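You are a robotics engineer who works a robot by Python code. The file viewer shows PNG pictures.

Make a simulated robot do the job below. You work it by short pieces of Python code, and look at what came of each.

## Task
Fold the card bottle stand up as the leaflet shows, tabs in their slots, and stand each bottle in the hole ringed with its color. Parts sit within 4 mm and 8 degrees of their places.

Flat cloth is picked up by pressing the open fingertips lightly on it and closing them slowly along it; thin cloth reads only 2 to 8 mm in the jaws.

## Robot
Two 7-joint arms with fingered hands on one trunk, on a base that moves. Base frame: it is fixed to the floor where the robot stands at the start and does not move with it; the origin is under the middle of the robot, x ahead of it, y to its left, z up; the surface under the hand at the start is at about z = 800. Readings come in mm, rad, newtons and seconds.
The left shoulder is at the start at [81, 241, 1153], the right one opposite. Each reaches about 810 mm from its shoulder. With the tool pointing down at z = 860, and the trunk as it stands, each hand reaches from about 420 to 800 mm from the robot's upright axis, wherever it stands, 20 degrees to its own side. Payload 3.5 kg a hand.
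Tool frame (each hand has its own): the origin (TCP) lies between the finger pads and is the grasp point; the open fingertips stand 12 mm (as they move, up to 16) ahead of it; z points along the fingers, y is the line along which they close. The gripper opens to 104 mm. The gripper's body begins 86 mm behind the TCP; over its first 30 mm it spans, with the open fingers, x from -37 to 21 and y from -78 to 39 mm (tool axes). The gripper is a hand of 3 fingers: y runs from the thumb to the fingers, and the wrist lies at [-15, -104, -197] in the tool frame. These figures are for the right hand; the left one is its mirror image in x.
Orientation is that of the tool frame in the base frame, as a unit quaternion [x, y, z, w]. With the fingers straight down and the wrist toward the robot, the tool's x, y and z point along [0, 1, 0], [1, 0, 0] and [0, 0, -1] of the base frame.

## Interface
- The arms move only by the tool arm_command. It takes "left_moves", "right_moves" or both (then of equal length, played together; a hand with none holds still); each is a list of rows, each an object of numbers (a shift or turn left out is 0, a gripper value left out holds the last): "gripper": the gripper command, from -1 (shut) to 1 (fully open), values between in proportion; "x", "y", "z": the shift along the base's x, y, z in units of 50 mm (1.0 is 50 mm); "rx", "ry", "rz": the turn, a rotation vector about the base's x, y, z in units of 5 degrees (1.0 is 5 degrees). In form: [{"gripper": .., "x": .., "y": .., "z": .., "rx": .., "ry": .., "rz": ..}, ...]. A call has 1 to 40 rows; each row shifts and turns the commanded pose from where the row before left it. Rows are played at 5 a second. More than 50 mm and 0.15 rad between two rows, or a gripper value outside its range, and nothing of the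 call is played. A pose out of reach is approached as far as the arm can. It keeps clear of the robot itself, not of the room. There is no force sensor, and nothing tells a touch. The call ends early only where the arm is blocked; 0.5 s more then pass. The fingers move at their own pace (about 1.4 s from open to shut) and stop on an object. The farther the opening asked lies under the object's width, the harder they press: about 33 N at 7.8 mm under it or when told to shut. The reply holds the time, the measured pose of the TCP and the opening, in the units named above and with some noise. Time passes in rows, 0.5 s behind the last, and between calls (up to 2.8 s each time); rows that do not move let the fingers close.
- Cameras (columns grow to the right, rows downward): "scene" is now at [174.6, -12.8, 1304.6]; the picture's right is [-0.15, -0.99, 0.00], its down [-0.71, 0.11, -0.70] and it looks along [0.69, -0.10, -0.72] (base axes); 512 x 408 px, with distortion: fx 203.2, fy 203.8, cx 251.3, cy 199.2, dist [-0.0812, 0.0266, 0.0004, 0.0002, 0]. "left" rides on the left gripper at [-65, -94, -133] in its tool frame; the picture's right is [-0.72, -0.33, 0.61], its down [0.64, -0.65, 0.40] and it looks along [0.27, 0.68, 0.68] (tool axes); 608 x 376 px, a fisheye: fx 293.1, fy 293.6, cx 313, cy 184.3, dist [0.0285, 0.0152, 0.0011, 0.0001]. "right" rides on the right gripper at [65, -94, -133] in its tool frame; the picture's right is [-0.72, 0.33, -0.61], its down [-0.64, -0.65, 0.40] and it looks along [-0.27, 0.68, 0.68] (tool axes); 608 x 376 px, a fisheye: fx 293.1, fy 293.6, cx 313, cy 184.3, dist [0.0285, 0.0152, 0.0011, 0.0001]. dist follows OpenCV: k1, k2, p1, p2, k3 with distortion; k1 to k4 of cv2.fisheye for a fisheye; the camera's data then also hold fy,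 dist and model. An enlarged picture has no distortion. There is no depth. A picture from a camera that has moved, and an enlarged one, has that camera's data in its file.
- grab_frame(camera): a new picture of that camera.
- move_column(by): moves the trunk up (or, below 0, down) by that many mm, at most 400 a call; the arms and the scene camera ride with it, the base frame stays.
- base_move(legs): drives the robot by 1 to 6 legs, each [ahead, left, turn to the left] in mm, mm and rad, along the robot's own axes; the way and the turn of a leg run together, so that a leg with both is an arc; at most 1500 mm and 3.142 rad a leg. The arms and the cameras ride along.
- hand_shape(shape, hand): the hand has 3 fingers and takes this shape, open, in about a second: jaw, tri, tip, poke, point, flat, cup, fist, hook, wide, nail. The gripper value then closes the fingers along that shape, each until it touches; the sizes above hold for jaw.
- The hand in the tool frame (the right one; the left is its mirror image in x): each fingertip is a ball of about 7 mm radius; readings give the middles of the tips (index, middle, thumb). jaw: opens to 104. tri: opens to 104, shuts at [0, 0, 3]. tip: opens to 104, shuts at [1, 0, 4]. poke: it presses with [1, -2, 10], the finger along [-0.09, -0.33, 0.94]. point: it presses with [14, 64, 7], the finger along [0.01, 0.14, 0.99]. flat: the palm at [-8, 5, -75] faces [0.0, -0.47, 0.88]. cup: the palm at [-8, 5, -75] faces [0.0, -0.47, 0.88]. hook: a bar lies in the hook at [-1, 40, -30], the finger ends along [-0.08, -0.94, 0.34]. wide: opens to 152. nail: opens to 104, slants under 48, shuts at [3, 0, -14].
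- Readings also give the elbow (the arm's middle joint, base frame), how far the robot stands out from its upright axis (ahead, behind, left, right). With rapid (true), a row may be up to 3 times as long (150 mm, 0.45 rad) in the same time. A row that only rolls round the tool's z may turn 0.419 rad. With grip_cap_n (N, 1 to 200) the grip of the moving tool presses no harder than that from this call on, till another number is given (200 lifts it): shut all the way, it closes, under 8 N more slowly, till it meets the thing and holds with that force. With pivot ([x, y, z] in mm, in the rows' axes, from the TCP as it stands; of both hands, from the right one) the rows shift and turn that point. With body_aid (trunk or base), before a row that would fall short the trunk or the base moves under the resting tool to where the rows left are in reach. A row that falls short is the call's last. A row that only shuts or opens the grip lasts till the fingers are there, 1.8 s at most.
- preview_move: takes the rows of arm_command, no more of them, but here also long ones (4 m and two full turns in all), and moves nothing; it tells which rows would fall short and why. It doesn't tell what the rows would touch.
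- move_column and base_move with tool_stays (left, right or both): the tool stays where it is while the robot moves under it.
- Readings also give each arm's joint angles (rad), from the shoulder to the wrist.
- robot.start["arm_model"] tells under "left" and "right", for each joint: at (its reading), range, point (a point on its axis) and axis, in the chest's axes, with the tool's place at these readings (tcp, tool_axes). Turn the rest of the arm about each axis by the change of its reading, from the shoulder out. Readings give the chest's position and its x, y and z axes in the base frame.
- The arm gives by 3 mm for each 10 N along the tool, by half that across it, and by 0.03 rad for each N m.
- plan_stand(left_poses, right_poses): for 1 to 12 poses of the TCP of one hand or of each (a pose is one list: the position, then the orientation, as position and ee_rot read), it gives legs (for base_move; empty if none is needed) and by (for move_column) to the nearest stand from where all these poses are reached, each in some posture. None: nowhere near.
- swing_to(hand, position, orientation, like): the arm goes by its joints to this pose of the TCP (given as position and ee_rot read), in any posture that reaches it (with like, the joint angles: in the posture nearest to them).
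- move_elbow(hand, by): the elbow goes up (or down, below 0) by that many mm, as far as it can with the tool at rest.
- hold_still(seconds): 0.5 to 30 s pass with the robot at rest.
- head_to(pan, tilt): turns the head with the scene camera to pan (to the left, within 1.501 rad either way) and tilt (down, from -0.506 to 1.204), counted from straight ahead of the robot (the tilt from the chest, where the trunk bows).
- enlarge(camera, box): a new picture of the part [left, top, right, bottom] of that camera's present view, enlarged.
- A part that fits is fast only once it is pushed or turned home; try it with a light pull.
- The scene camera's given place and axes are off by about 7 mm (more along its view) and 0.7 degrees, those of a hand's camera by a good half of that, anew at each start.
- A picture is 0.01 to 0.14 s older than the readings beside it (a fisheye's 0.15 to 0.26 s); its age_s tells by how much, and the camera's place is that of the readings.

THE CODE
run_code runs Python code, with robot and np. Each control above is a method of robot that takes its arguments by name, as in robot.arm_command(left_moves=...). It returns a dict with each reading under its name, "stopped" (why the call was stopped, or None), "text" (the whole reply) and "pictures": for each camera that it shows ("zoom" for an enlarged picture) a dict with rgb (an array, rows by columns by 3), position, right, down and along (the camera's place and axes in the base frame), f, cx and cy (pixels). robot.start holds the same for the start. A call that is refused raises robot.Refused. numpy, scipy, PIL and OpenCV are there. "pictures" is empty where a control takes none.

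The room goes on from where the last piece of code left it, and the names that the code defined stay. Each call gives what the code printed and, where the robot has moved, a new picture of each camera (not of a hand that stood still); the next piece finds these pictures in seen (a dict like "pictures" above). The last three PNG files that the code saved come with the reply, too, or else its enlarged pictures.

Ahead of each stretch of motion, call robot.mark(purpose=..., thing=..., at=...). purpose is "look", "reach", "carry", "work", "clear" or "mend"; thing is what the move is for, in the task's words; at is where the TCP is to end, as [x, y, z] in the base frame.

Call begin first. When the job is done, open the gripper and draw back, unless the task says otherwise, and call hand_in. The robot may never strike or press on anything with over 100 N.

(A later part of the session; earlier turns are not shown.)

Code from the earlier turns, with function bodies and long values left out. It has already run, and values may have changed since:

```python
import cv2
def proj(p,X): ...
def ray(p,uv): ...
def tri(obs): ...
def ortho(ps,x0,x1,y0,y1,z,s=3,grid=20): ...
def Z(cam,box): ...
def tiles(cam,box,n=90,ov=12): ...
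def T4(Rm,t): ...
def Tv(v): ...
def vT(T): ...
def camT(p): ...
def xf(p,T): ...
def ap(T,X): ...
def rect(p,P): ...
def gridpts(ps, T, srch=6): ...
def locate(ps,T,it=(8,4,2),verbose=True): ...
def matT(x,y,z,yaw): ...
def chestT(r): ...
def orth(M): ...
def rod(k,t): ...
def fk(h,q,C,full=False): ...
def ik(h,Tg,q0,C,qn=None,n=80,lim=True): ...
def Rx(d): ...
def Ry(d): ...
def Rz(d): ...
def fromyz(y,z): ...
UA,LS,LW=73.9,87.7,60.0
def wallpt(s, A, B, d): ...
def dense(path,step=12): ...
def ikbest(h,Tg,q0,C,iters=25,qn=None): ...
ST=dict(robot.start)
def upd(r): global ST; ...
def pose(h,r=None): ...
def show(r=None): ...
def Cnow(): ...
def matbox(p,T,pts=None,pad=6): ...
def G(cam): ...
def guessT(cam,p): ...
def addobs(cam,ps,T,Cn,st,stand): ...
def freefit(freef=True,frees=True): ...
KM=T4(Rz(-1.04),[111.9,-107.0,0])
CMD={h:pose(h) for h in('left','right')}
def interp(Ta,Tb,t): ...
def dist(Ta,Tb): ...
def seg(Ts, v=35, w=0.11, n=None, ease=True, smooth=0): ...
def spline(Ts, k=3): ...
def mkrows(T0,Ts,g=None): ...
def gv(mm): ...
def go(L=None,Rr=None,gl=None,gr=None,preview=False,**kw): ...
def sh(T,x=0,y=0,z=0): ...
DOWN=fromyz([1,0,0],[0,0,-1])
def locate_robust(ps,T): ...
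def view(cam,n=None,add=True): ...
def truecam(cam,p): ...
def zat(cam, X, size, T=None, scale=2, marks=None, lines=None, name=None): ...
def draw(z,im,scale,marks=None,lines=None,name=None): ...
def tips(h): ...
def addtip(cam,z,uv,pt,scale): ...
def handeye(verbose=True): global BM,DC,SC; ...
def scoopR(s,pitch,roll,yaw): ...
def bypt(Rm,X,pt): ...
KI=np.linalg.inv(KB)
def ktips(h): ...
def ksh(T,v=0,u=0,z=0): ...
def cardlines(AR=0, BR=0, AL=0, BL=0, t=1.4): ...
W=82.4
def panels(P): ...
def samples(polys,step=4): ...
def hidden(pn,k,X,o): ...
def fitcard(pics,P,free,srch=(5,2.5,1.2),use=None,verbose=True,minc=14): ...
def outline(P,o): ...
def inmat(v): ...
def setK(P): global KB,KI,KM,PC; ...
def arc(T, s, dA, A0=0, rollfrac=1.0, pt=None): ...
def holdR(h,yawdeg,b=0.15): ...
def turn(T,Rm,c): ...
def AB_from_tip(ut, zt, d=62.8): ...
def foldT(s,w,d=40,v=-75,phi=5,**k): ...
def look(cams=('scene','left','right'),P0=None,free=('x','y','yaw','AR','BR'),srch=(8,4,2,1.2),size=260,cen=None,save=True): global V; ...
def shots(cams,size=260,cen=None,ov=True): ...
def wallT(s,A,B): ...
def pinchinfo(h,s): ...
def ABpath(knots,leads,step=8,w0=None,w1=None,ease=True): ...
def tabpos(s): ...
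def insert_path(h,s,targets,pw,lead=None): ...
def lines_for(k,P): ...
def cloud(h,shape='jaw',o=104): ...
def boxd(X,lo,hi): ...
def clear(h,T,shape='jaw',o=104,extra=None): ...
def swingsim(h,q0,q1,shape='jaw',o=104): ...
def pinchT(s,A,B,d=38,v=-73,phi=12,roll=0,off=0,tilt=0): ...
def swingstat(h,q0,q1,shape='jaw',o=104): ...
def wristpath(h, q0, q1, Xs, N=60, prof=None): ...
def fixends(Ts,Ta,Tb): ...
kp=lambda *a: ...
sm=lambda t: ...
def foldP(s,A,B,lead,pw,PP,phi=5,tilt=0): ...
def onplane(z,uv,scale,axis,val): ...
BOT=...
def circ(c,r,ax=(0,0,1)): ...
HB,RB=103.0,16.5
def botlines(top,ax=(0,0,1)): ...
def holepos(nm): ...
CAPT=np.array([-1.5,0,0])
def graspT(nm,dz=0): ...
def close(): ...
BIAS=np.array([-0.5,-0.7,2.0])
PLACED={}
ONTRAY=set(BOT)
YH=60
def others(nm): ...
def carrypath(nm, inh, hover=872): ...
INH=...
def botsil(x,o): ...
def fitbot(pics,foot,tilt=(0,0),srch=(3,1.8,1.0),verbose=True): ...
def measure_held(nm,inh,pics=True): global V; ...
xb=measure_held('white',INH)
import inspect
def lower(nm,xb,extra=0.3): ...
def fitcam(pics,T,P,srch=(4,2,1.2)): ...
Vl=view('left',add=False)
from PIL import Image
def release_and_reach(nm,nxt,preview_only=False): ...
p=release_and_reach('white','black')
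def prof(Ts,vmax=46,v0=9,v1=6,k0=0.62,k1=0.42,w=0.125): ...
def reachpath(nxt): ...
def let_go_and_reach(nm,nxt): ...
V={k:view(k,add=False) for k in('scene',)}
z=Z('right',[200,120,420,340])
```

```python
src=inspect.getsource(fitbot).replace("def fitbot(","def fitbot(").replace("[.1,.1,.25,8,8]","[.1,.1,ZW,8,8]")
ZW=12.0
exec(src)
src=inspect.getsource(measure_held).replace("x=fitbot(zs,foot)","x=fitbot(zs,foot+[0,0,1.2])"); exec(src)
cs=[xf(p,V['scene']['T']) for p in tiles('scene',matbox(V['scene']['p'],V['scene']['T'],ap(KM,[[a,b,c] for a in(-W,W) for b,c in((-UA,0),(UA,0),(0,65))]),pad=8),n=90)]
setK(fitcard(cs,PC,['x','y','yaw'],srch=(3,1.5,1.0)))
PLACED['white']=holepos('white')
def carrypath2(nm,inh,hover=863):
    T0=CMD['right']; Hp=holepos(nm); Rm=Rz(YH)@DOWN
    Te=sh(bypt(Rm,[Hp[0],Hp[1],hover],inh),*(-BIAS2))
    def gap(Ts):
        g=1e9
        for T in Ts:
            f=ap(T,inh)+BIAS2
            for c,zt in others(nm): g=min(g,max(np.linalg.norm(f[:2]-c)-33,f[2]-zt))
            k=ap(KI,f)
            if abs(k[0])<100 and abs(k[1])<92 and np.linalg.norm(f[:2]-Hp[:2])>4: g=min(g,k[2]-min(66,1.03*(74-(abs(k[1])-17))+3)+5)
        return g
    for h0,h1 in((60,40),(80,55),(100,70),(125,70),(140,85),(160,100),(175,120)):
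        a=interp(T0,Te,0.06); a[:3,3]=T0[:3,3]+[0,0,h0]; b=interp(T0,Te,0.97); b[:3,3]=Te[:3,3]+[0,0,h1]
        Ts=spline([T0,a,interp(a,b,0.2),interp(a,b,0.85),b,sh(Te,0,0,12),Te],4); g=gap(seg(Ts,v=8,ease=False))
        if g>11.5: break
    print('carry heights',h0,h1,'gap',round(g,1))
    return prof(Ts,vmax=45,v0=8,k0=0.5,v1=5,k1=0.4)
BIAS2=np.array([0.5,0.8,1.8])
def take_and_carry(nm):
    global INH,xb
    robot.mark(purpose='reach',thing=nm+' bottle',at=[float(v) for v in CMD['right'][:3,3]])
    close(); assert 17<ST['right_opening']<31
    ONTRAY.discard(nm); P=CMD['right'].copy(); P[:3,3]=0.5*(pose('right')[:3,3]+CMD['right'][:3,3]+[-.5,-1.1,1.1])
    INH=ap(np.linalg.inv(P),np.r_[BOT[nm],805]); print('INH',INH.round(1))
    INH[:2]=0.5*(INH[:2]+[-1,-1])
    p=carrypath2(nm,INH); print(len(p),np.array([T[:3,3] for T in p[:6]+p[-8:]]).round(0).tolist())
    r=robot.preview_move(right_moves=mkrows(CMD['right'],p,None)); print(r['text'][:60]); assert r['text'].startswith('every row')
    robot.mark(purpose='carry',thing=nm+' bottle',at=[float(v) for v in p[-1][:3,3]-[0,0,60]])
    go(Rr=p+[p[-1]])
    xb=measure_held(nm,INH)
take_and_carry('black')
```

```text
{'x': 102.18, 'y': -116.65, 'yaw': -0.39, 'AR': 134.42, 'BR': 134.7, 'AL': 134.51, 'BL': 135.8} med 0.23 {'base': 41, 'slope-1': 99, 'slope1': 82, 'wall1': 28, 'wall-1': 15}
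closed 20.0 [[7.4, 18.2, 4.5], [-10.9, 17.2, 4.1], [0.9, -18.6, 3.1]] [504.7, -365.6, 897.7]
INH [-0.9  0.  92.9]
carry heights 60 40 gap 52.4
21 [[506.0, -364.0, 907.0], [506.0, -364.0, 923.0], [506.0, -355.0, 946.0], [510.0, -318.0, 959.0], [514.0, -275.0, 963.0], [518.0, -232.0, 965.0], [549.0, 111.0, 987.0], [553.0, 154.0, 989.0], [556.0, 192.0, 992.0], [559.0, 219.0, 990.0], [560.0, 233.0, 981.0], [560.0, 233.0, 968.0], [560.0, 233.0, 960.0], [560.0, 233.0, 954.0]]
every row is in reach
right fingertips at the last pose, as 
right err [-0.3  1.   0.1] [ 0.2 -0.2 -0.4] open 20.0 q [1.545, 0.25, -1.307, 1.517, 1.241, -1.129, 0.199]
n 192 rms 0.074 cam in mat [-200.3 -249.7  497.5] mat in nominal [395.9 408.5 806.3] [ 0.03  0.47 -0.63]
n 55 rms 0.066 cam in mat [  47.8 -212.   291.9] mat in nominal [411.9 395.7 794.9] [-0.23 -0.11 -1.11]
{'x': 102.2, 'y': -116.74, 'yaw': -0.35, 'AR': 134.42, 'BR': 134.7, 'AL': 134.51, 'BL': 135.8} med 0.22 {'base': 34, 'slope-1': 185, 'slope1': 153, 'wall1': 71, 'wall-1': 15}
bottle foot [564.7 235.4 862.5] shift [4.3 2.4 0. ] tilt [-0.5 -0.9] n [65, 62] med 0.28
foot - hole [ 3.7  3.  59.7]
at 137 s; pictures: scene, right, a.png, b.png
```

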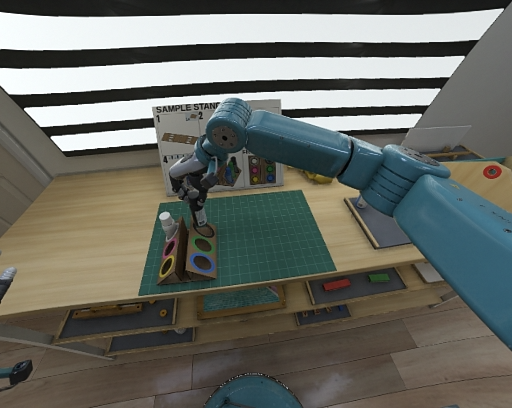

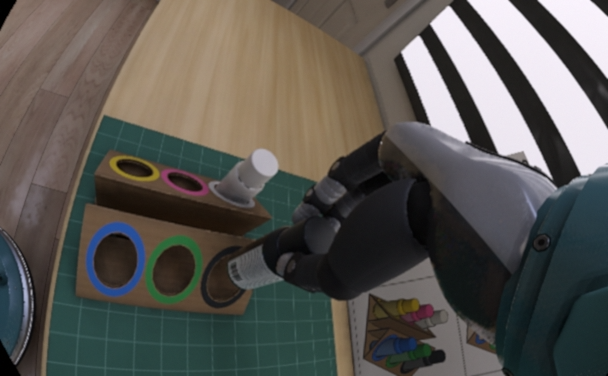

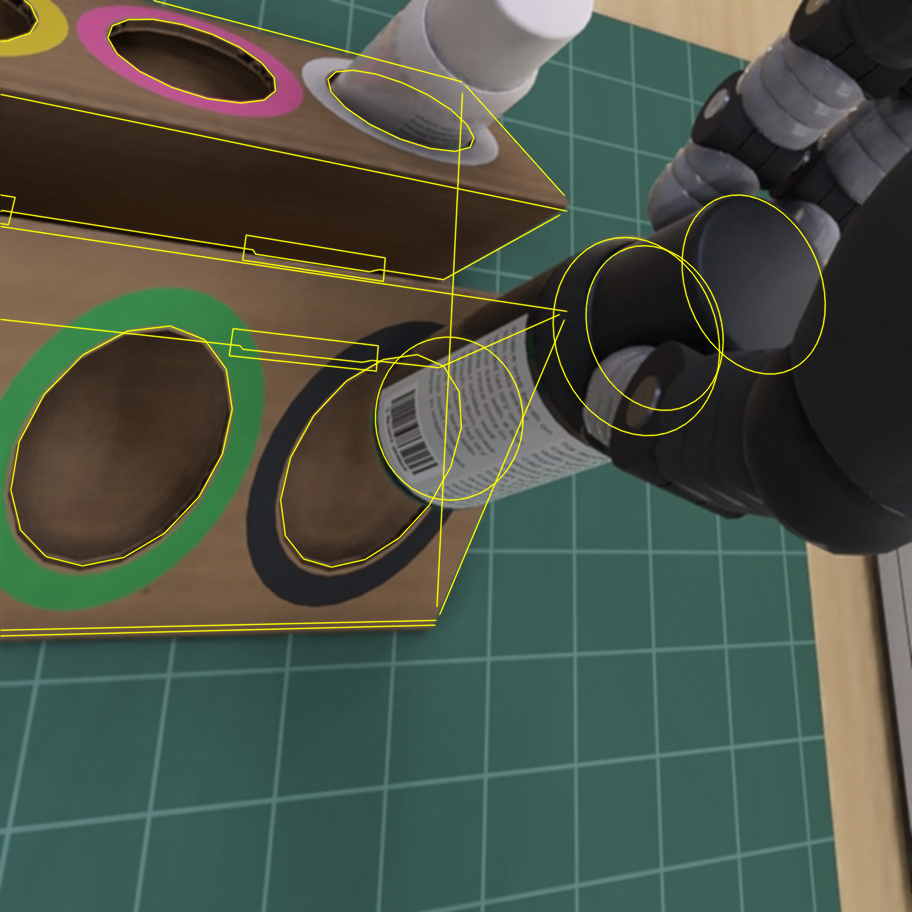

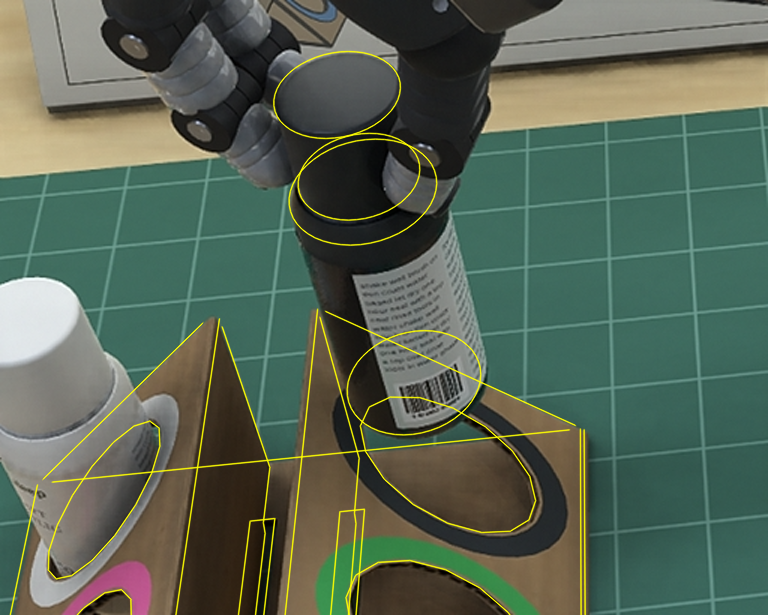

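```python
foot=ap(pose('right'),INH)
zs=[zat('right',foot+[0,0,45],170,T=V['right']['T'])[0],zat('scene',foot+[0,0,45],66,T=V['scene']['T'])[0]]
def bright(z,g=0.5):
    z=dict(z); z['rgb']=(255*(z['rgb']/255.)**g).astype(np.uint8); return z
zb=[bright(z) for z in zs]
for ZW,dz in((0.25,3),(12,1.2),(12,3),(12,5)):
    x=fitbot(zb,foot+[1.5,1.5,dz],srch=(2.2,1.4,0.9)); print(ZW,dz,(x[:3]-holepos('black')).round(1))
ZW=12; x=fitbot(zb,foot+[1.5,1.5,3],srch=(2.2,1.4,0.9)); ax=np.r_[x[3:],1]
for z,n_ in zip(zb,('a.png','b.png')):
    Pp,N=botsil(x,z['position']); im=cv2.resize(z['rgb'],None,fx=2,fy=2,interpolation=cv2.INTER_CUBIC).copy()
    for u in proj(z,Pp): cv2.circle(im,(int(u[0]*2+.5),int(u[1]*2+.5)),2,(255,255,0),-1)
    Image.fromarray(im).save(n_)
```

```text
bottle foot [564.7 235.5 863.5] shift [ 2.7  1.  -0.8] tilt [-1.1 -1.2] n [70, 71] med 0.24
0.25 3 [ 3.7  3.  60.7]
bottle foot [564.5 235.3 862.5] shift [2.5 0.8 0. ] tilt [-0.3 -0.9] n [65, 66] med 0.25
12 1.2 [ 3.5  2.9 59.7]
bottle foot [564.5 235.2 864.3] shift [ 2.6  0.7 -0. ] tilt [-1.5 -1.3] n [73, 71] med 0.26
12 3 [ 3.5  2.8 61.5]
bottle foot [564.5 233.1 866.3] shift [ 2.6 -1.4  0. ] tilt [-2.2  0.4] n [67, 75] med 0.38
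12 5 [ 3.5  0.7 63.5]
bottle foot [564.5 235.2 864.3] shift [ 2.6  0.7 -0. ] tilt [-1.5 -1.3] n [73, 71] med 0.26
at 137 s; pictures: a.png, b.png
```

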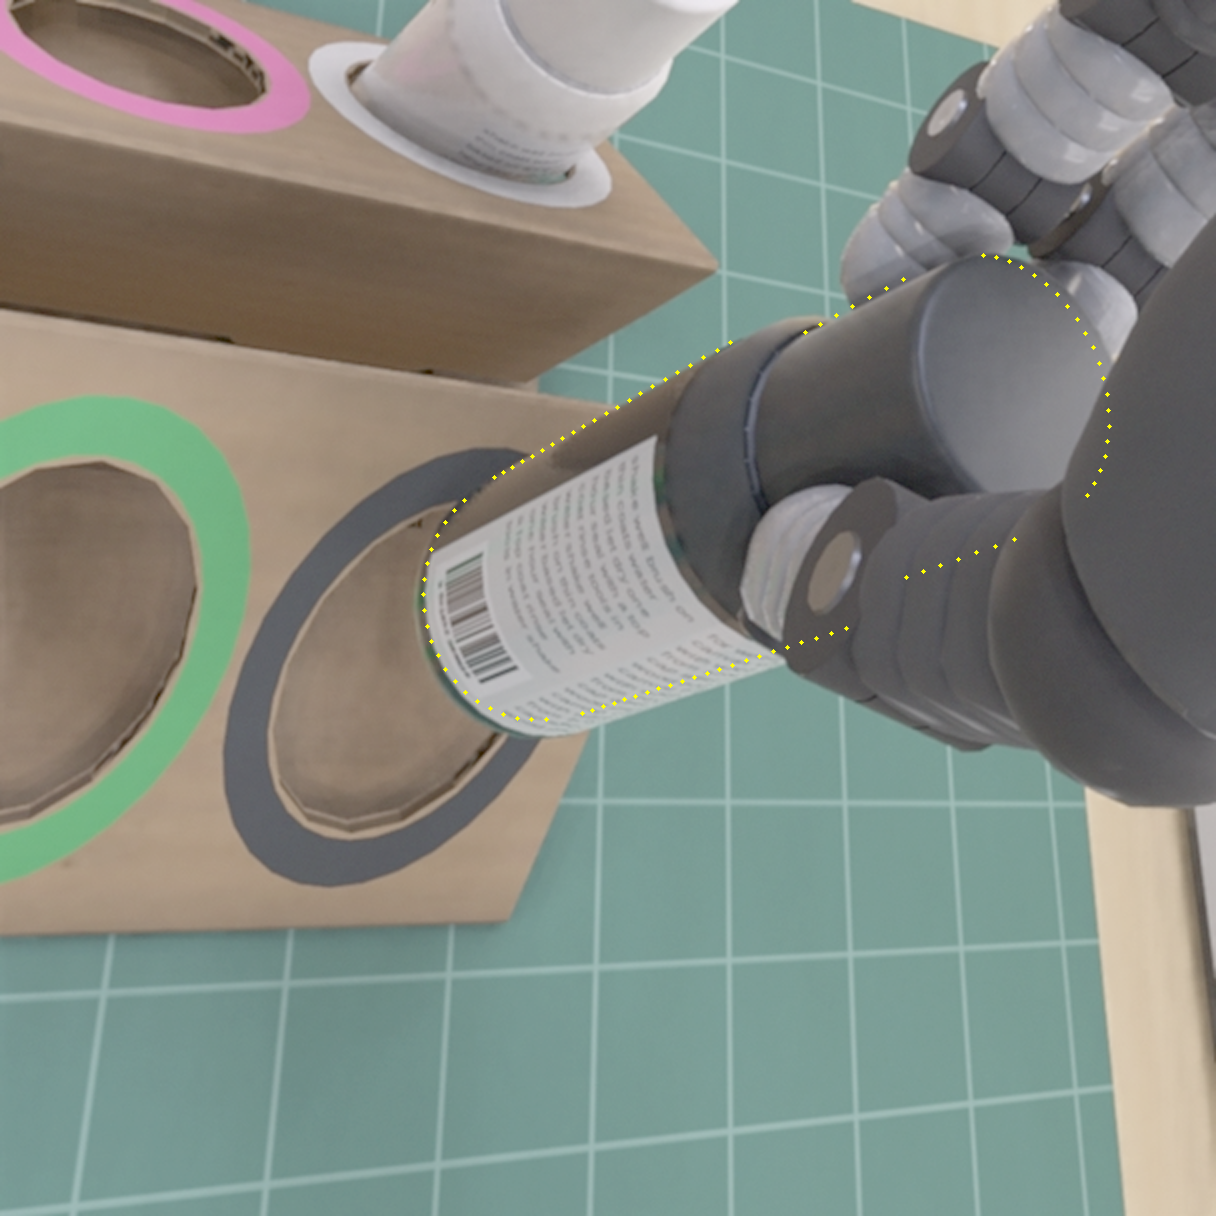

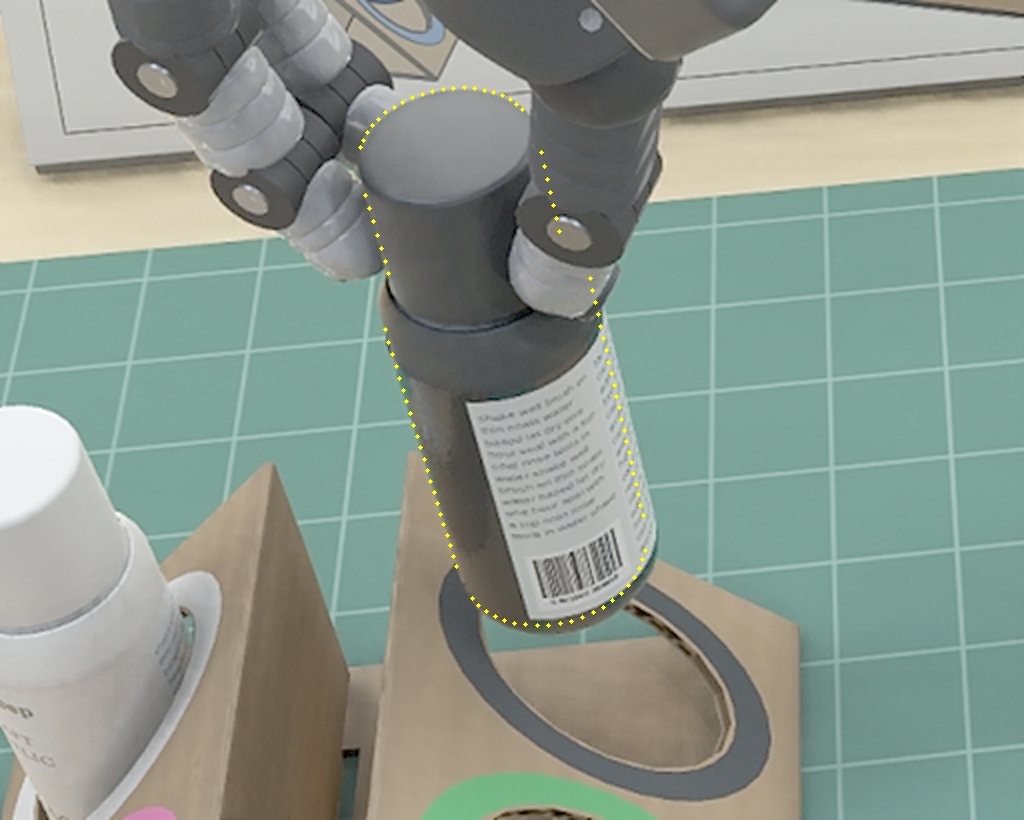

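```python
print(RB)
for RB in (17.0,17.3,17.6):
  for ZW,dz in((0.25,3),(12,1.2),(12,3)):
    x=fitbot(zb,foot+[2,1,dz],srch=(1.6,1.1,0.7)); print(RB,ZW,dz,(x[:3]-holepos('black')).round(1))
RB=17.4; ZW=12; x=fitbot(zb,foot+[2,1,2],srch=(1.6,1.1,0.7))
for z,n_ in zip(zb,('a.png','b.png')):
    Pp,N=botsil(x,z['position']); im=cv2.resize(z['rgb'],None,fx=2,fy=2,interpolation=cv2.INTER_CUBIC).copy()
    for u in proj(z,Pp): cv2.circle(im,(int(u[0]*2+.5),int(u[1]*2+.5)),2,(255,255,0),-1)
    Image.fromarray(im).save(n_)
```

```text
16.5
bottle foot [564.  234.  863.3] shift [ 1.5 -0.  -1. ] tilt [-0.5 -0.3] n [66, 90] med 0.25
17.0 0.25 3 [ 3.   1.5 60.5]
bottle foot [564.5 234.2 862.5] shift [2.1 0.2 0. ] tilt [-0.4 -0.3] n [67, 86] med 0.26
17.0 12 1.2 [ 3.5  1.8 59.7]
bottle foot [565.7 234.  864.3] shift [3.2 0.  0. ] tilt [-2.3 -0.5] n [70, 88] med 0.29
17.0 12 3 [ 4.7  1.6 61.5]
bottle foot [565.1 234.1 862.6] shift [ 2.6  0.1 -1.7] tilt [-0.7 -0.3] n [66, 87] med 0.14
17.3 0.25 3 [ 4.   1.7 59.8]
bottle foot [565.  234.1 862.5] shift [2.5 0.1 0. ] tilt [-0.6 -0.3] n [63, 87] med 0.14
17.3 12 1.2 [ 3.9  1.7 59.7]
bottle foot [564.5 234.  864.3] shift [ 2.  0. -0.] tilt [-1.4 -0.7] n [67, 86] med 0.19
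17.3 12 3 [ 3.5  1.6 61.5]
bottle foot [566.7 234.9 862.4] shift [ 4.3  0.8 -1.9] tilt [-1.5 -0.8] n [67, 81] med 0.16
17.6 0.25 3 [ 5.7  2.4 59.5]
bottle foot [566.7 234.8 862.5] shift [4.2 0.8 0. ] tilt [-1.6 -0.8] n [66, 83] med 0.16
17.6 12 1.2 [ 5.7  2.4 59.7]
bottle foot [566.1 234.7 864.3] shift [ 3.7  0.6 -0. ] tilt [-2.4 -1.1] n [69, 90] med 0.32
17.6 12 3 [ 5.1  2.2 61.5]
bottle foot [565.  234.2 863.3] shift [ 2.6  0.2 -0. ] tilt [-1.1 -0.6] n [65, 91] med 0.18
at 137 s; pictures: a.png, b.png
```

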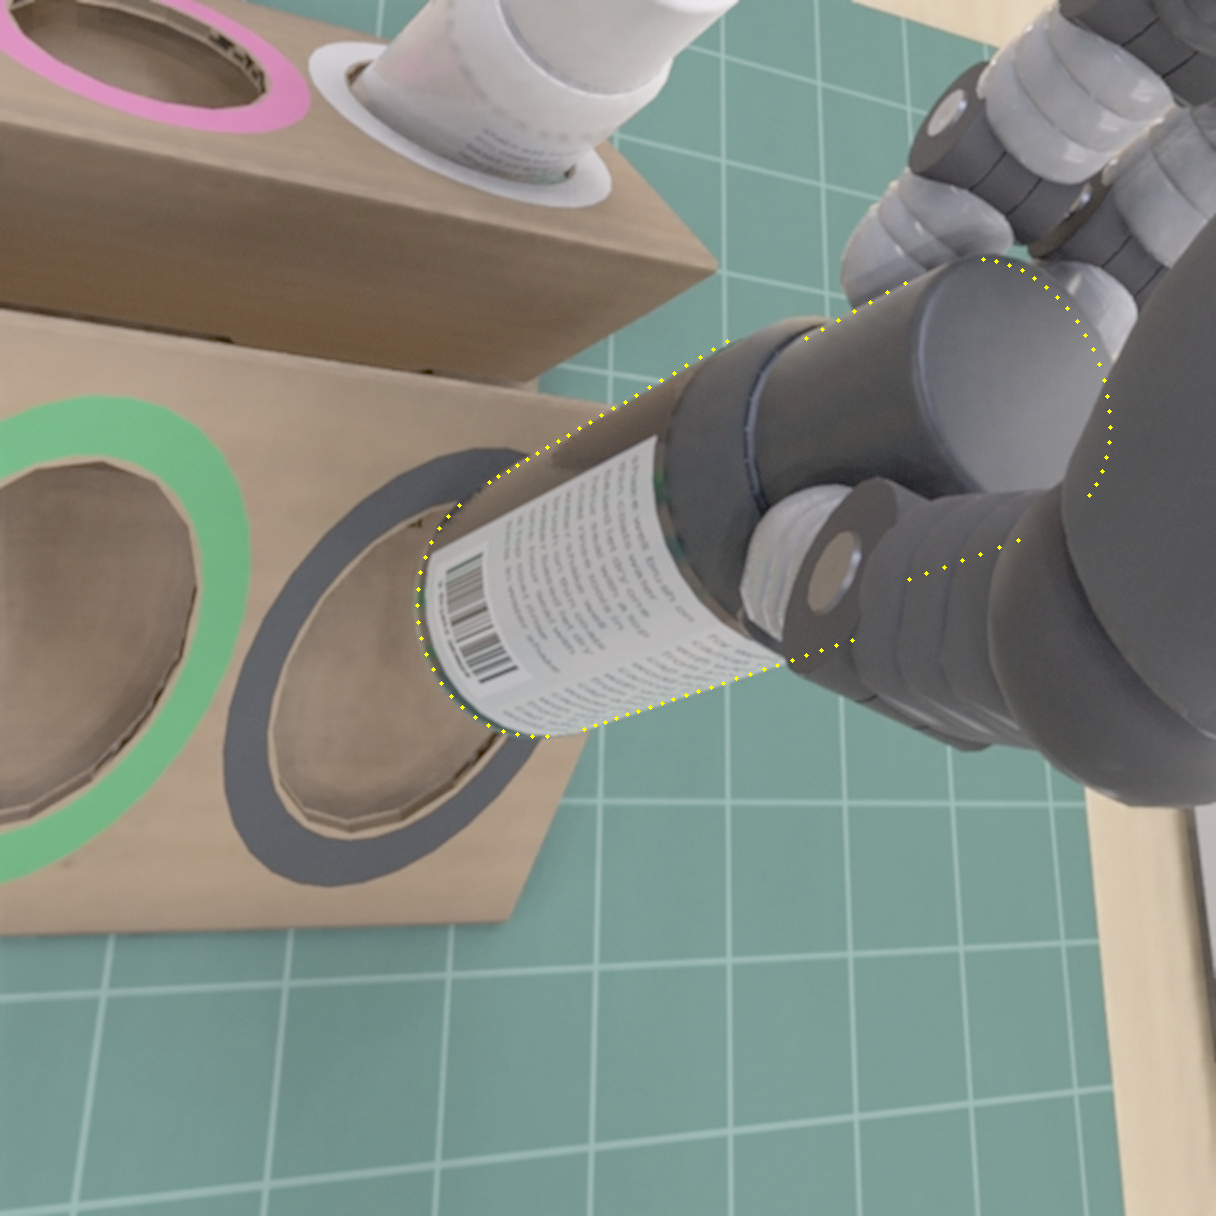

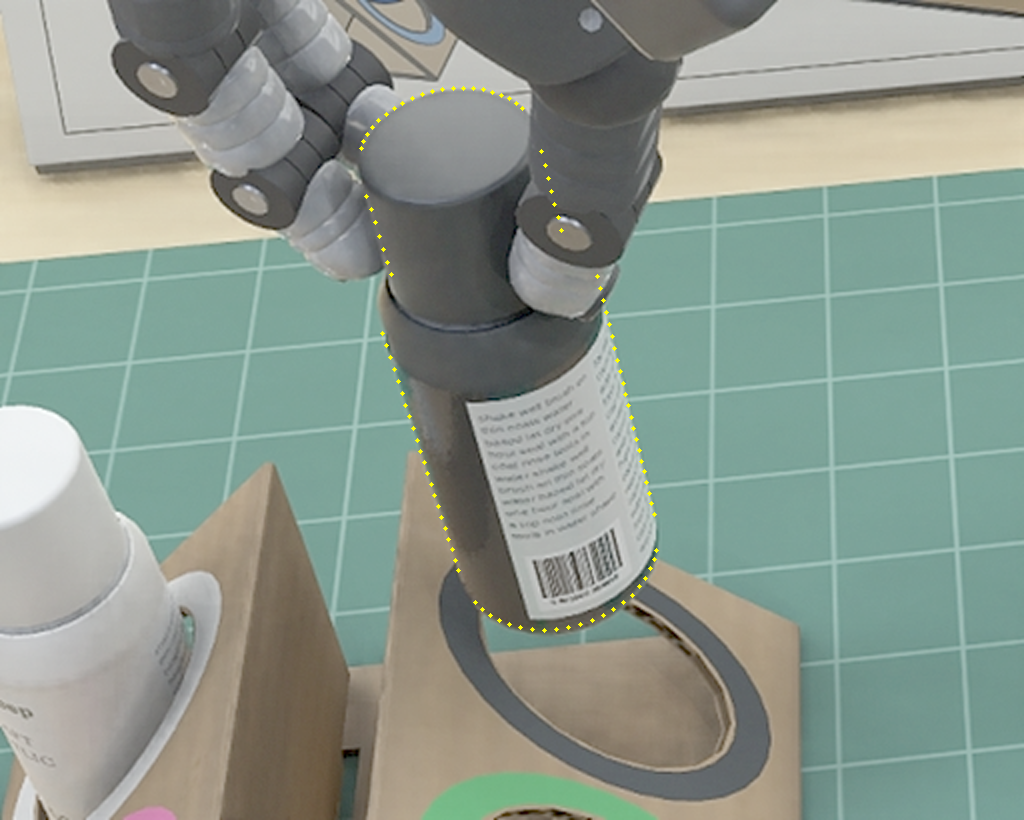

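```python
RB=17.3; ZW=12
def lower(nm,xb,extra=0.0):
    Hp=holepos(nm); T0=CMD['right']; d=Hp-xb[:3]; d[:2]-=xb[3:5]*22
    print('shift',d.round(1))
    a=sh(T0,d[0],d[1],-8); e=sh(T0,d[0],d[1],d[2]-extra); m=sh(e,0,0,24)
    robot.mark(purpose='carry',thing=nm+' bottle',at=[float(v) for v in e[:3,3]])
    go(Rr=[sh(T0,d[0]*.7,d[1]*.7,-3),a,interp(a,m,0.36),interp(a,m,0.72),m])
    er=pose('right')[:3,3]-CMD['right'][:3,3]
    if er[2]>3.6: print('resistance; stop'); return False
    go(Rr=[interp(m,e,f) for f in(0.3,0.62,0.87,1.0,1.0)])
    return True
xb=np.array([564.5,234.1,862.8,-0.01,-0.005])
lower('black',xb)
xb2=measure_held('black',INH)
```

```text
shift [ -3.3  -1.6 -60. ]
right err [0.5 1.4 0.5] [-0.1 -0.2 -0. ] open 20.0 q [1.48, 0.26, -1.335, 1.52, 1.19, -1.082, 0.19]
right err [0.5 0.2 0.5] [-0.  -0.1 -0. ] open 20.0 q [1.436, 0.258, -1.353, 1.504, 1.155, -1.044, 0.178]
n 181 rms 0.084 cam in mat [-200.2 -249.5  497.6] mat in nominal [395.9 408.4 806.2] [ 0.03  0.47 -0.62]
n 47 rms 0.053 cam in mat [  45.2 -214.1  232.2] mat in nominal [413.7 395.9 794. ] [-0.3  -0.07 -1.17]
{'x': 102.19, 'y': -116.65, 'yaw': -0.37, 'AR': 134.42, 'BR': 134.7, 'AL': 134.51, 'BL': 135.8} med 0.22 {'base': 36, 'slope-1': 174, 'slope1': 161, 'wall1': 49, 'wall-1': 13}
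bottle foot [561.9 231.2 802.9] shift [4. 1. 0.] tilt [0.1 0.3] n [63, 66] med 0.3
foot - hole [ 0.9 -1.3  0.1]
at 140 s; pictures: scene, right, a.png, b.png
```

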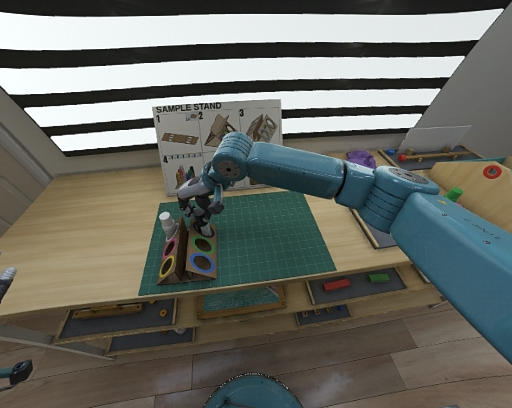

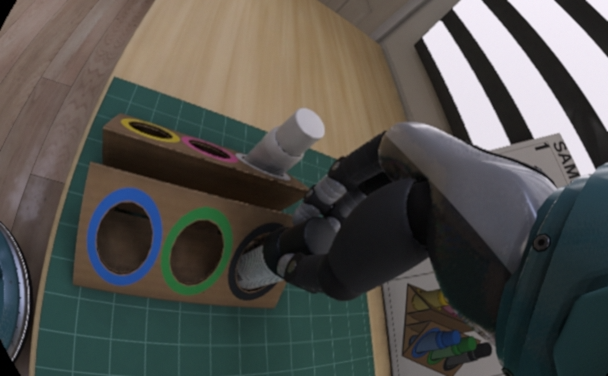

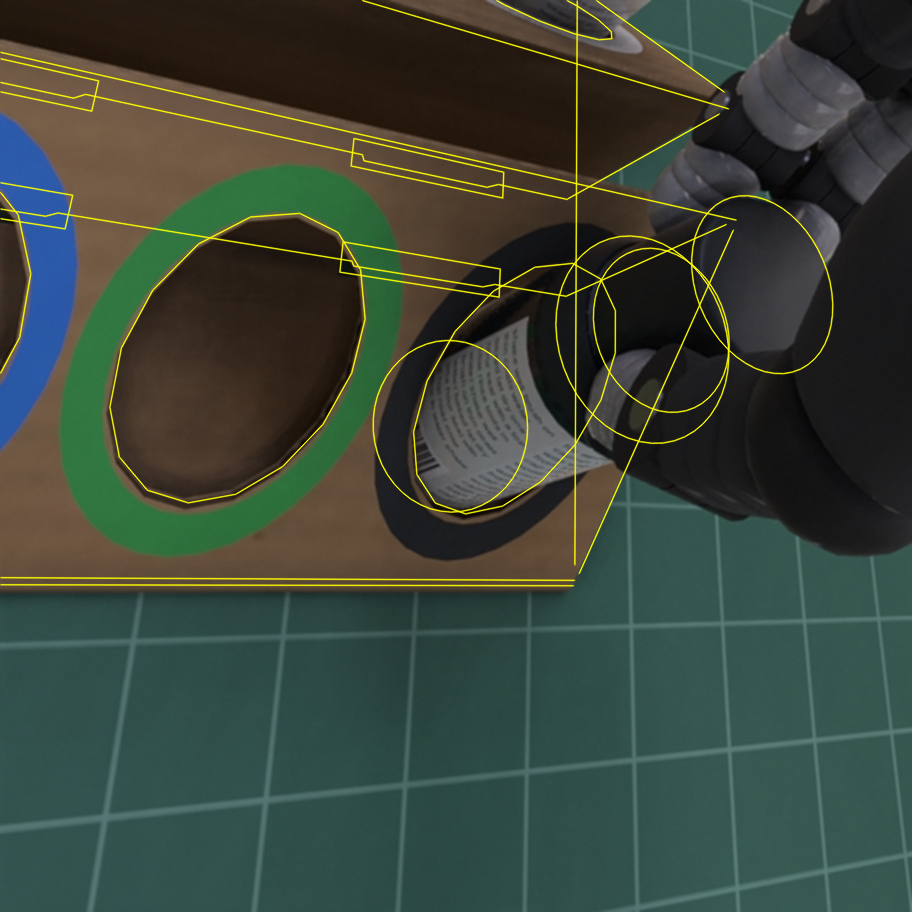

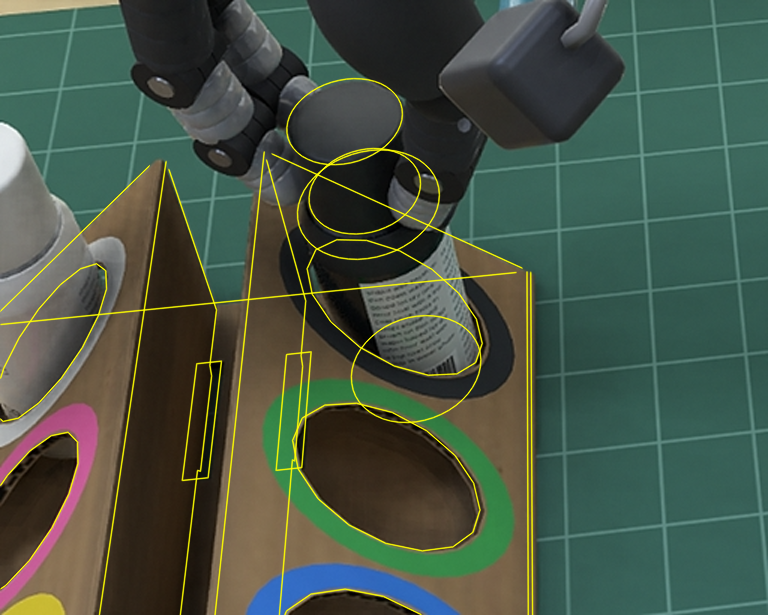

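```python
BIAS2=np.array([3.0,2.0,1.5])
def let_go_and_reach(nm,nxt,settle=0.0):
    T1=sh(CMD['right'],0,0,-settle); rows=(mkrows(CMD['right'],[T1],None) if settle else [])+[{'gripper':gv(42)}]
    old=CMD['right']; CMD['right']=T1; p=reachpath(nxt); CMD['right']=old
    print(len(p),np.array([T[:3,3] for T in p[:5]+p[-7:]]).round(0).tolist())
    r=robot.preview_move(right_moves=mkrows(CMD['right'],p,gv(42))); print(r['text'][:22])
    assert r['text'].startswith('every row')
    robot.mark(purpose='clear',thing=nm+' bottle',at=[float(v) for v in T1[:3,3]+[0,0,50]])
    upd(robot.arm_command(right_moves=rows)); CMD['right']=T1; print('opened',ST['right_opening'])
    assert ST['right_opening']>36
    PLACED[nm]=holepos(nm)
    robot.mark(purpose='reach',thing=nxt+' bottle',at=[float(v) for v in p[-1][:3,3]])
    r=go(Rr=p,gr=gv(42))
    global V
    V={k:view(k,add=False) for k in('scene',)}
    cs=[xf(p,V['scene']['T']) for p in tiles('scene',matbox(V['scene']['p'],V['scene']['T'],ap(KM,[[a,b,c] for a in(-W,W) for b,c in((-UA,0),(UA,0),(0,65))]),pad=8),n=90)]
    setK(fitcard(cs,PC,['x','y','yaw'],srch=(3,1.5,1.0)))
    z,_=zat('scene',holepos('pink')+[0,-30,45],105,T=V['scene']['T'],name='a.png')
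    z=Z('right',[200,120,420,340]); Image.fromarray(z['rgb']).save('b.png')
print(mkrows(CMD['right'],[sh(CMD['right'],0,0,-1.2)],None))
let_go_and_reach('black','pink',settle=1.2)
```

```text
[{'x': 0.0, 'y': 0.0, 'z': -0.02400000000000091, 'rx': 0.0, 'ry': 0.0, 'rz': 0.0}]
23 [[557.0, 231.0, 905.0], [557.0, 231.0, 927.0], [556.0, 225.0, 963.0], [551.0, 182.0, 971.0], [545.0, 139.0, 971.0], [482.0, -387.0, 969.0], [477.0, -431.0, 968.0], [473.0, -461.0, 954.0], [473.0, -461.0, 930.0], [473.0, -461.0, 914.0], [473.0, -461.0, 904.0], [473.0, -461.0, 897.0]]
every row is in reach

opened 41.0
right err [-0.   0.5  2.5] [ 0.2  0.  -0. ] open 41.4 q [1.143, 1.571, -1.176, 1.171, 2.142, -0.909, -0.874]
n 202 rms 0.073 cam in mat [-199.7 -249.6  495.9] mat in nominal [395.9 408.5 806.3] [ 0.03  0.47 -0.63]
{'x': 102.25, 'y': -116.65, 'yaw': -0.33, 'AR': 134.42, 'BR': 134.7, 'AL': 134.51, 'BL': 135.8} med 0.2 {'base': 41, 'slope-1': 58, 'slope1': 79, 'wall1': 26, 'wall-1': 14}
at 147 s; pictures: scene, right, a.png, b.png
```

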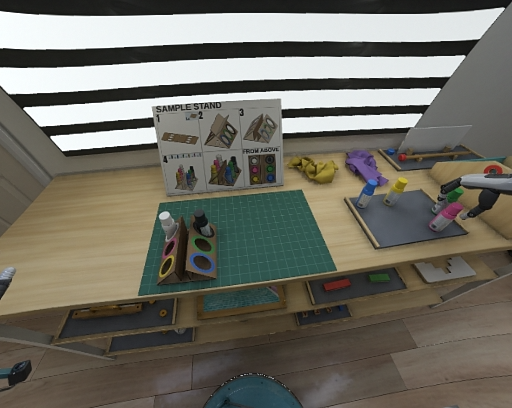

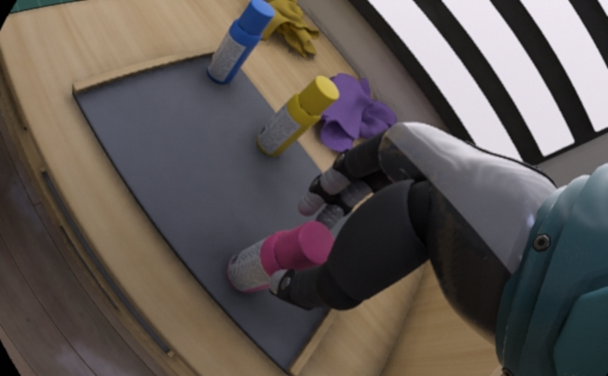

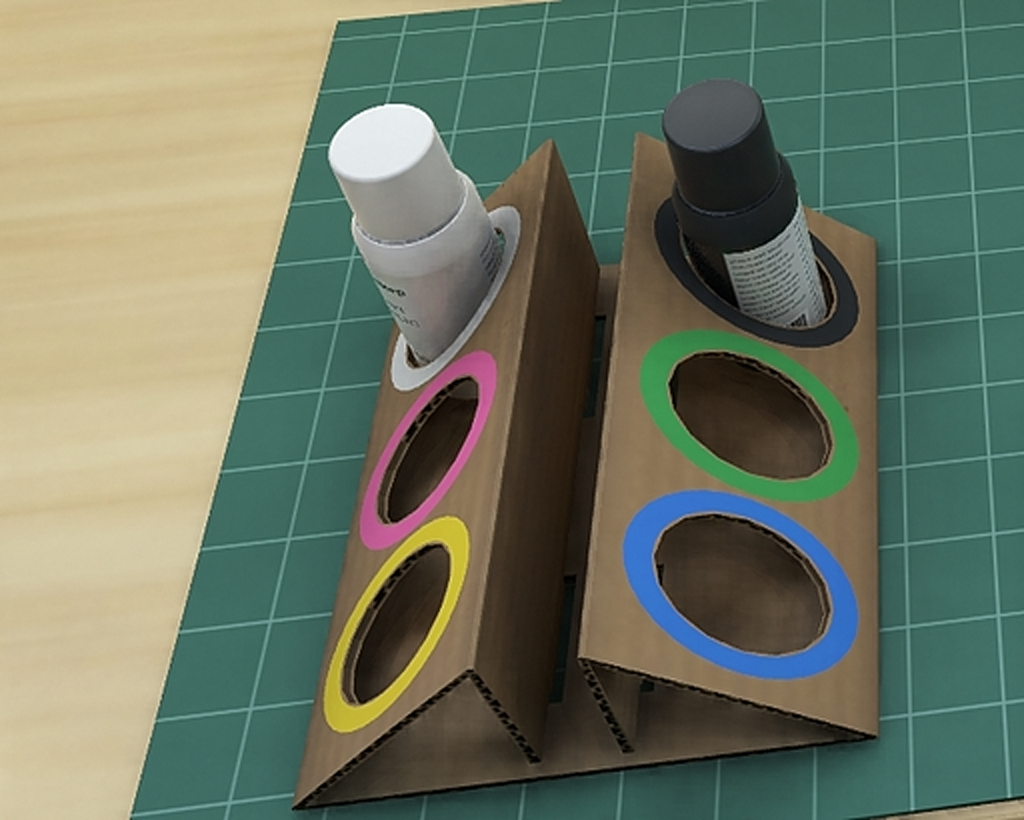

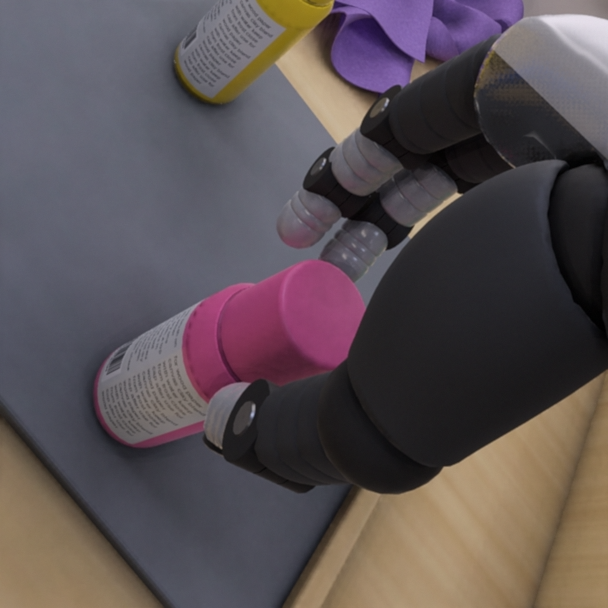

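```python
INH0=INH.copy(); print(INH0)
def take_and_carry(nm):
    global INH,xb
    INH=INH0.copy(); ONTRAY.discard(nm)
    p=carrypath2(nm,INH); print(len(p),np.array([T[:3,3] for T in p[:6]+p[-8:]]).round(0).tolist())
    r=robot.preview_move(right_moves=mkrows(CMD['right'],p,None)); print(r['text'][:22]); assert r['text'].startswith('every row')
    robot.mark(purpose='reach',thing=nm+' bottle',at=[float(v) for v in CMD['right'][:3,3]])
    close(); assert 17<ST['right_opening']<31
    robot.mark(purpose='carry',thing=nm+' bottle',at=[float(v) for v in p[-1][:3,3]-[0,0,60]])
    go(Rr=p+[p[-1]])
    xb=measure2(nm)
def measure2(nm):
    global V,ZW,zb
    V={k:view(k,add=False) for k in('scene','right')}
    foot=ap(CMD['right'],INH)+BIAS2
    zb=[bright(zat('right',foot+[0,0,45],170,T=V['right']['T'])[0],0.65),bright(zat('scene',foot+[0,0,45],66,T=V['scene']['T'])[0],0.65)]
    cs=[]
    for k in V:
        pts=ap(KM,[[a,b,c] for a in(-W,W) for b,c in((-UA,0),(UA,0),(0,65))]); box=matbox(V[k]['p'],V[k]['T'],pts,pad=8)
        if box and V[k]['ok']: cs+=[xf(p,V[k]['T']) for p in tiles(k,box,n=90 if k=='scene' else 200)]
    setK(fitcard(cs,PC,['x','y','yaw'],srch=(3,1.5,1.0)))
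    Hp=holepos(nm); out=[]
    for ZW in(0.25,12):
        x=fitbot(zb,foot,srch=(2.5,1.5,1.0,0.7)); print(' zw',ZW,'foot - hole',(x[:3]-Hp).round(1)); out.append(x)
    for z,n_ in zip(zb,('a.png','b.png')):
        Pp,N=botsil(x,z['position']); im=cv2.resize(z['rgb'],None,fx=1.6,fy=1.6,interpolation=cv2.INTER_CUBIC).copy()
        for u in proj(z,Pp): cv2.circle(im,(int(u[0]*1.6+.8),int(u[1]*1.6+.8)),2,(0,255,255),-1)
        Image.fromarray(im).save(n_)
    return x
take_and_carry('pink')
```

```text
[-0.94744444 -0.48058857 92.9       ]
carry heights 60 40 gap 18.0
25 [[473.0, -461.0, 907.0], [473.0, -461.0, 923.0], [474.0, -449.0, 946.0], [475.0, -411.0, 958.0], [477.0, -368.0, 961.0], [479.0, -325.0, 964.0], [503.0, 195.0, 988.0], [505.0, 238.0, 991.0], [507.0, 277.0, 992.0], [508.0, 304.0, 990.0], [509.0, 319.0, 981.0], [509.0, 319.0, 969.0], [509.0, 319.0, 960.0], [509.0, 319.0, 954.0]]
every row is in reach

closed 18.8 [[6.0, 15.5, 3.9], [-11.0, 15.9, 3.8], [-0.4, -19.1, 3.2]] [473.1, -460.7, 899.5]
right err [-1.  -1.4  1.3] [0.  0.1 0.2] open 18.2 q [1.555, 0.03, -1.346, 1.492, 1.121, -1.169, 0.403]
n 198 rms 0.082 cam in mat [-200.4 -249.5  497.9] mat in nominal [395.9 408.5 806.2] [ 0.03  0.46 -0.62]
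n 20 rms 0.029 cam in mat [  -4.5 -128.2  292. ] mat in nominal [412.4 395.1 795.9] [-0.37 -0.01 -1.01]
{'x': 102.3, 'y': -116.71, 'yaw': -0.38, 'AR': 134.42, 'BR': 134.7, 'AL': 134.51, 'BL': 135.8} med 0.22 {'base': 84, 'slope-1': 78, 'slope1': 130, 'wall1': 39, 'wall-1': 15}
bottle foot [514.6 317.7 861.3] shift [ 2.3 -2.2 -1.7] tilt [-1.5  2.8] n [53, 41] med 0.29
 zw 0.25 foot - hole [ 2.2 -2.2 58.5]
bottle foot [513.6 317.2 863. ] shift [ 1.3 -2.8  0. ] tilt [-2.3  2.3] n [54, 40] med 0.39
 zw 12 foot - hole [ 1.2 -2.8 60.2]
at 154 s; pictures: scene, right, a.png, b.png
```

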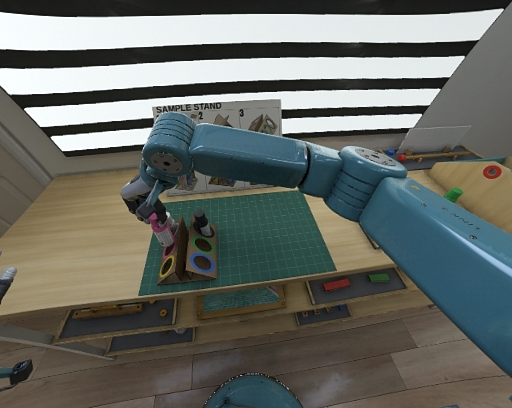

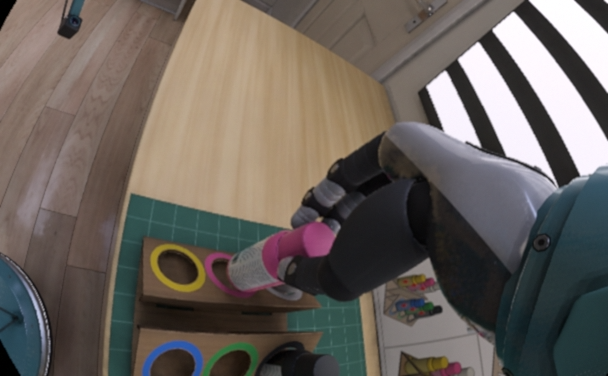

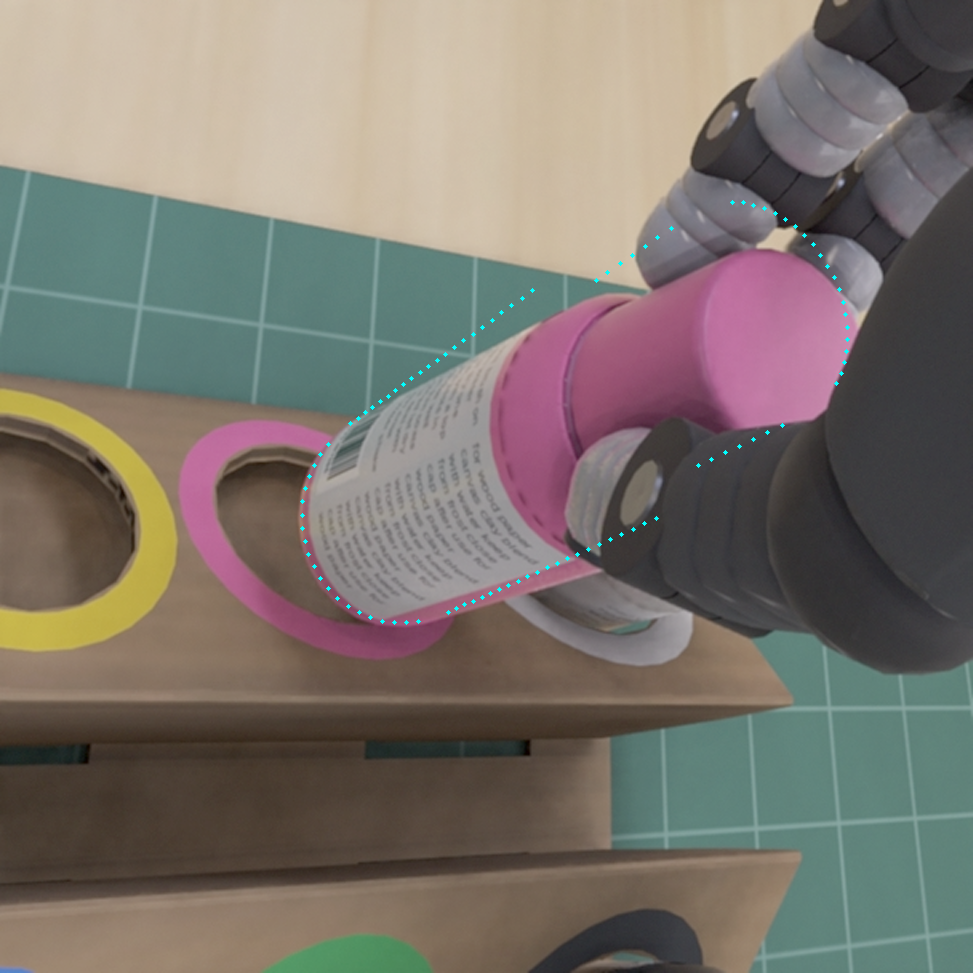

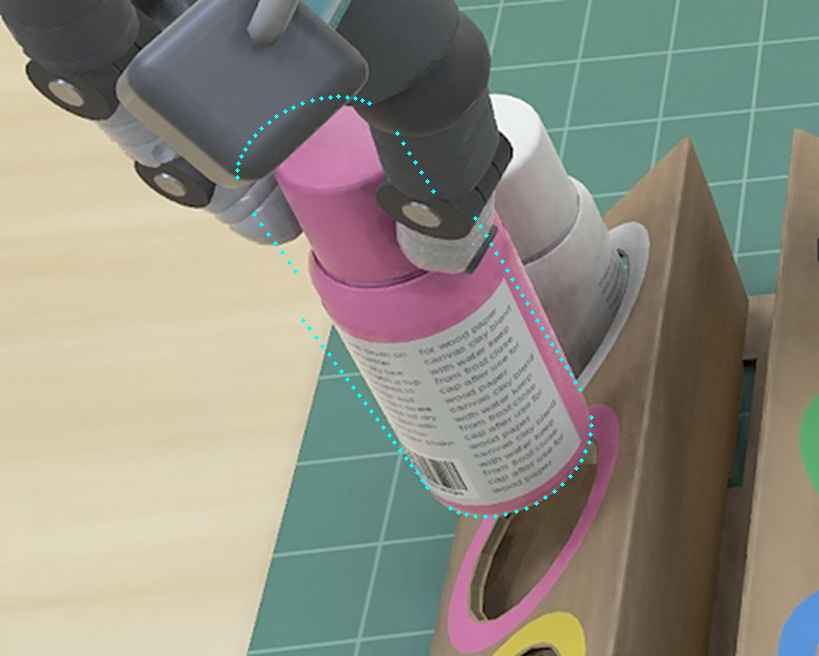

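```python
def score(pics,x):
    s=[]
    for p in pics:
        if '_g' not in p:
            im=cv2.GaussianBlur(p['rgb'].astype(np.float32),(0,0),1.2); p['_g']=np.sqrt((cv2.Sobel(im,cv2.CV_32F,1,0)**2+cv2.Sobel(im,cv2.CV_32F,0,1)**2).sum(2))/8
        uv=proj(p,botsil(x,p['position'])[0]).astype(np.float32)
        s.append(np.minimum(cv2.remap(p['_g'],uv[None,:,0],uv[None,:,1],cv2.INTER_LINEAR)[0],12).mean())
    return sum(s)
def refit(nm,foot,show=True):
    global ZW
    Hp=holepos(nm); ZW=12; c=[]
    for dx in(-3,0,3):
        for dy in(-4,-2,0,2,4):
            x=fitbot(zb,foot+[dx,dy,0],srch=(1.6,1.0,0.7),verbose=False); c.append((score(zb,x),x))
    c.sort(key=lambda a:-a[0]); x=c[0][1]
    for s,y in c[:3]: print(round(s,2),(y[:3]-Hp).round(1),np.degrees(y[3:]).round(1))
    for dz in(-3,-1.5,1.5,3):
        y=fitbot(zb,x[:3]+np.array([-.7,-.25,1])*dz,x[3:],srch=(1.0,0.7),verbose=False); print(' dz',dz,round(score(zb,y),2),(y[:3]-Hp).round(1),np.degrees(y[3:]).round(1))
    if show:
      for z,n_ in zip(zb,('a.png','b.png')):
        Pp,N=botsil(x,z['position']); im=cv2.resize(z['rgb'],None,fx=1.6,fy=1.6,interpolation=cv2.INTER_CUBIC).copy()
        for u in proj(z,Pp): cv2.circle(im,(int(u[0]*1.6+.8),int(u[1]*1.6+.8)),2,(0,255,255),-1)
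        Image.fromarray(im).save(n_)
    return x
xb=refit('pink',ap(CMD['right'],INH)+BIAS2+[0,0,-1])
```

```text
17.66 [ 0.8 -2.9 59.2] [ 0.  -0.4]
17.65 [ 0.9 -2.9 59.2] [-0.1 -0.5]
17.31 [ 2.2 -2.  59.2] [-0.8 -1. ]
 dz -3 16.73 [ 3.5 -1.2 56.2] [-0.  -0.5]
 dz -1.5 16.84 [ 1.3 -2.6 57.7] [ 0.5 -0.1]
 dz 1.5 18.32 [ 0.3 -3.1 60.7] [-0.5 -0.8]
 dz 3 18.48 [-0.3 -3.3 62.2] [-0.8 -1.1]
at 154 s; pictures: a.png, b.png
```

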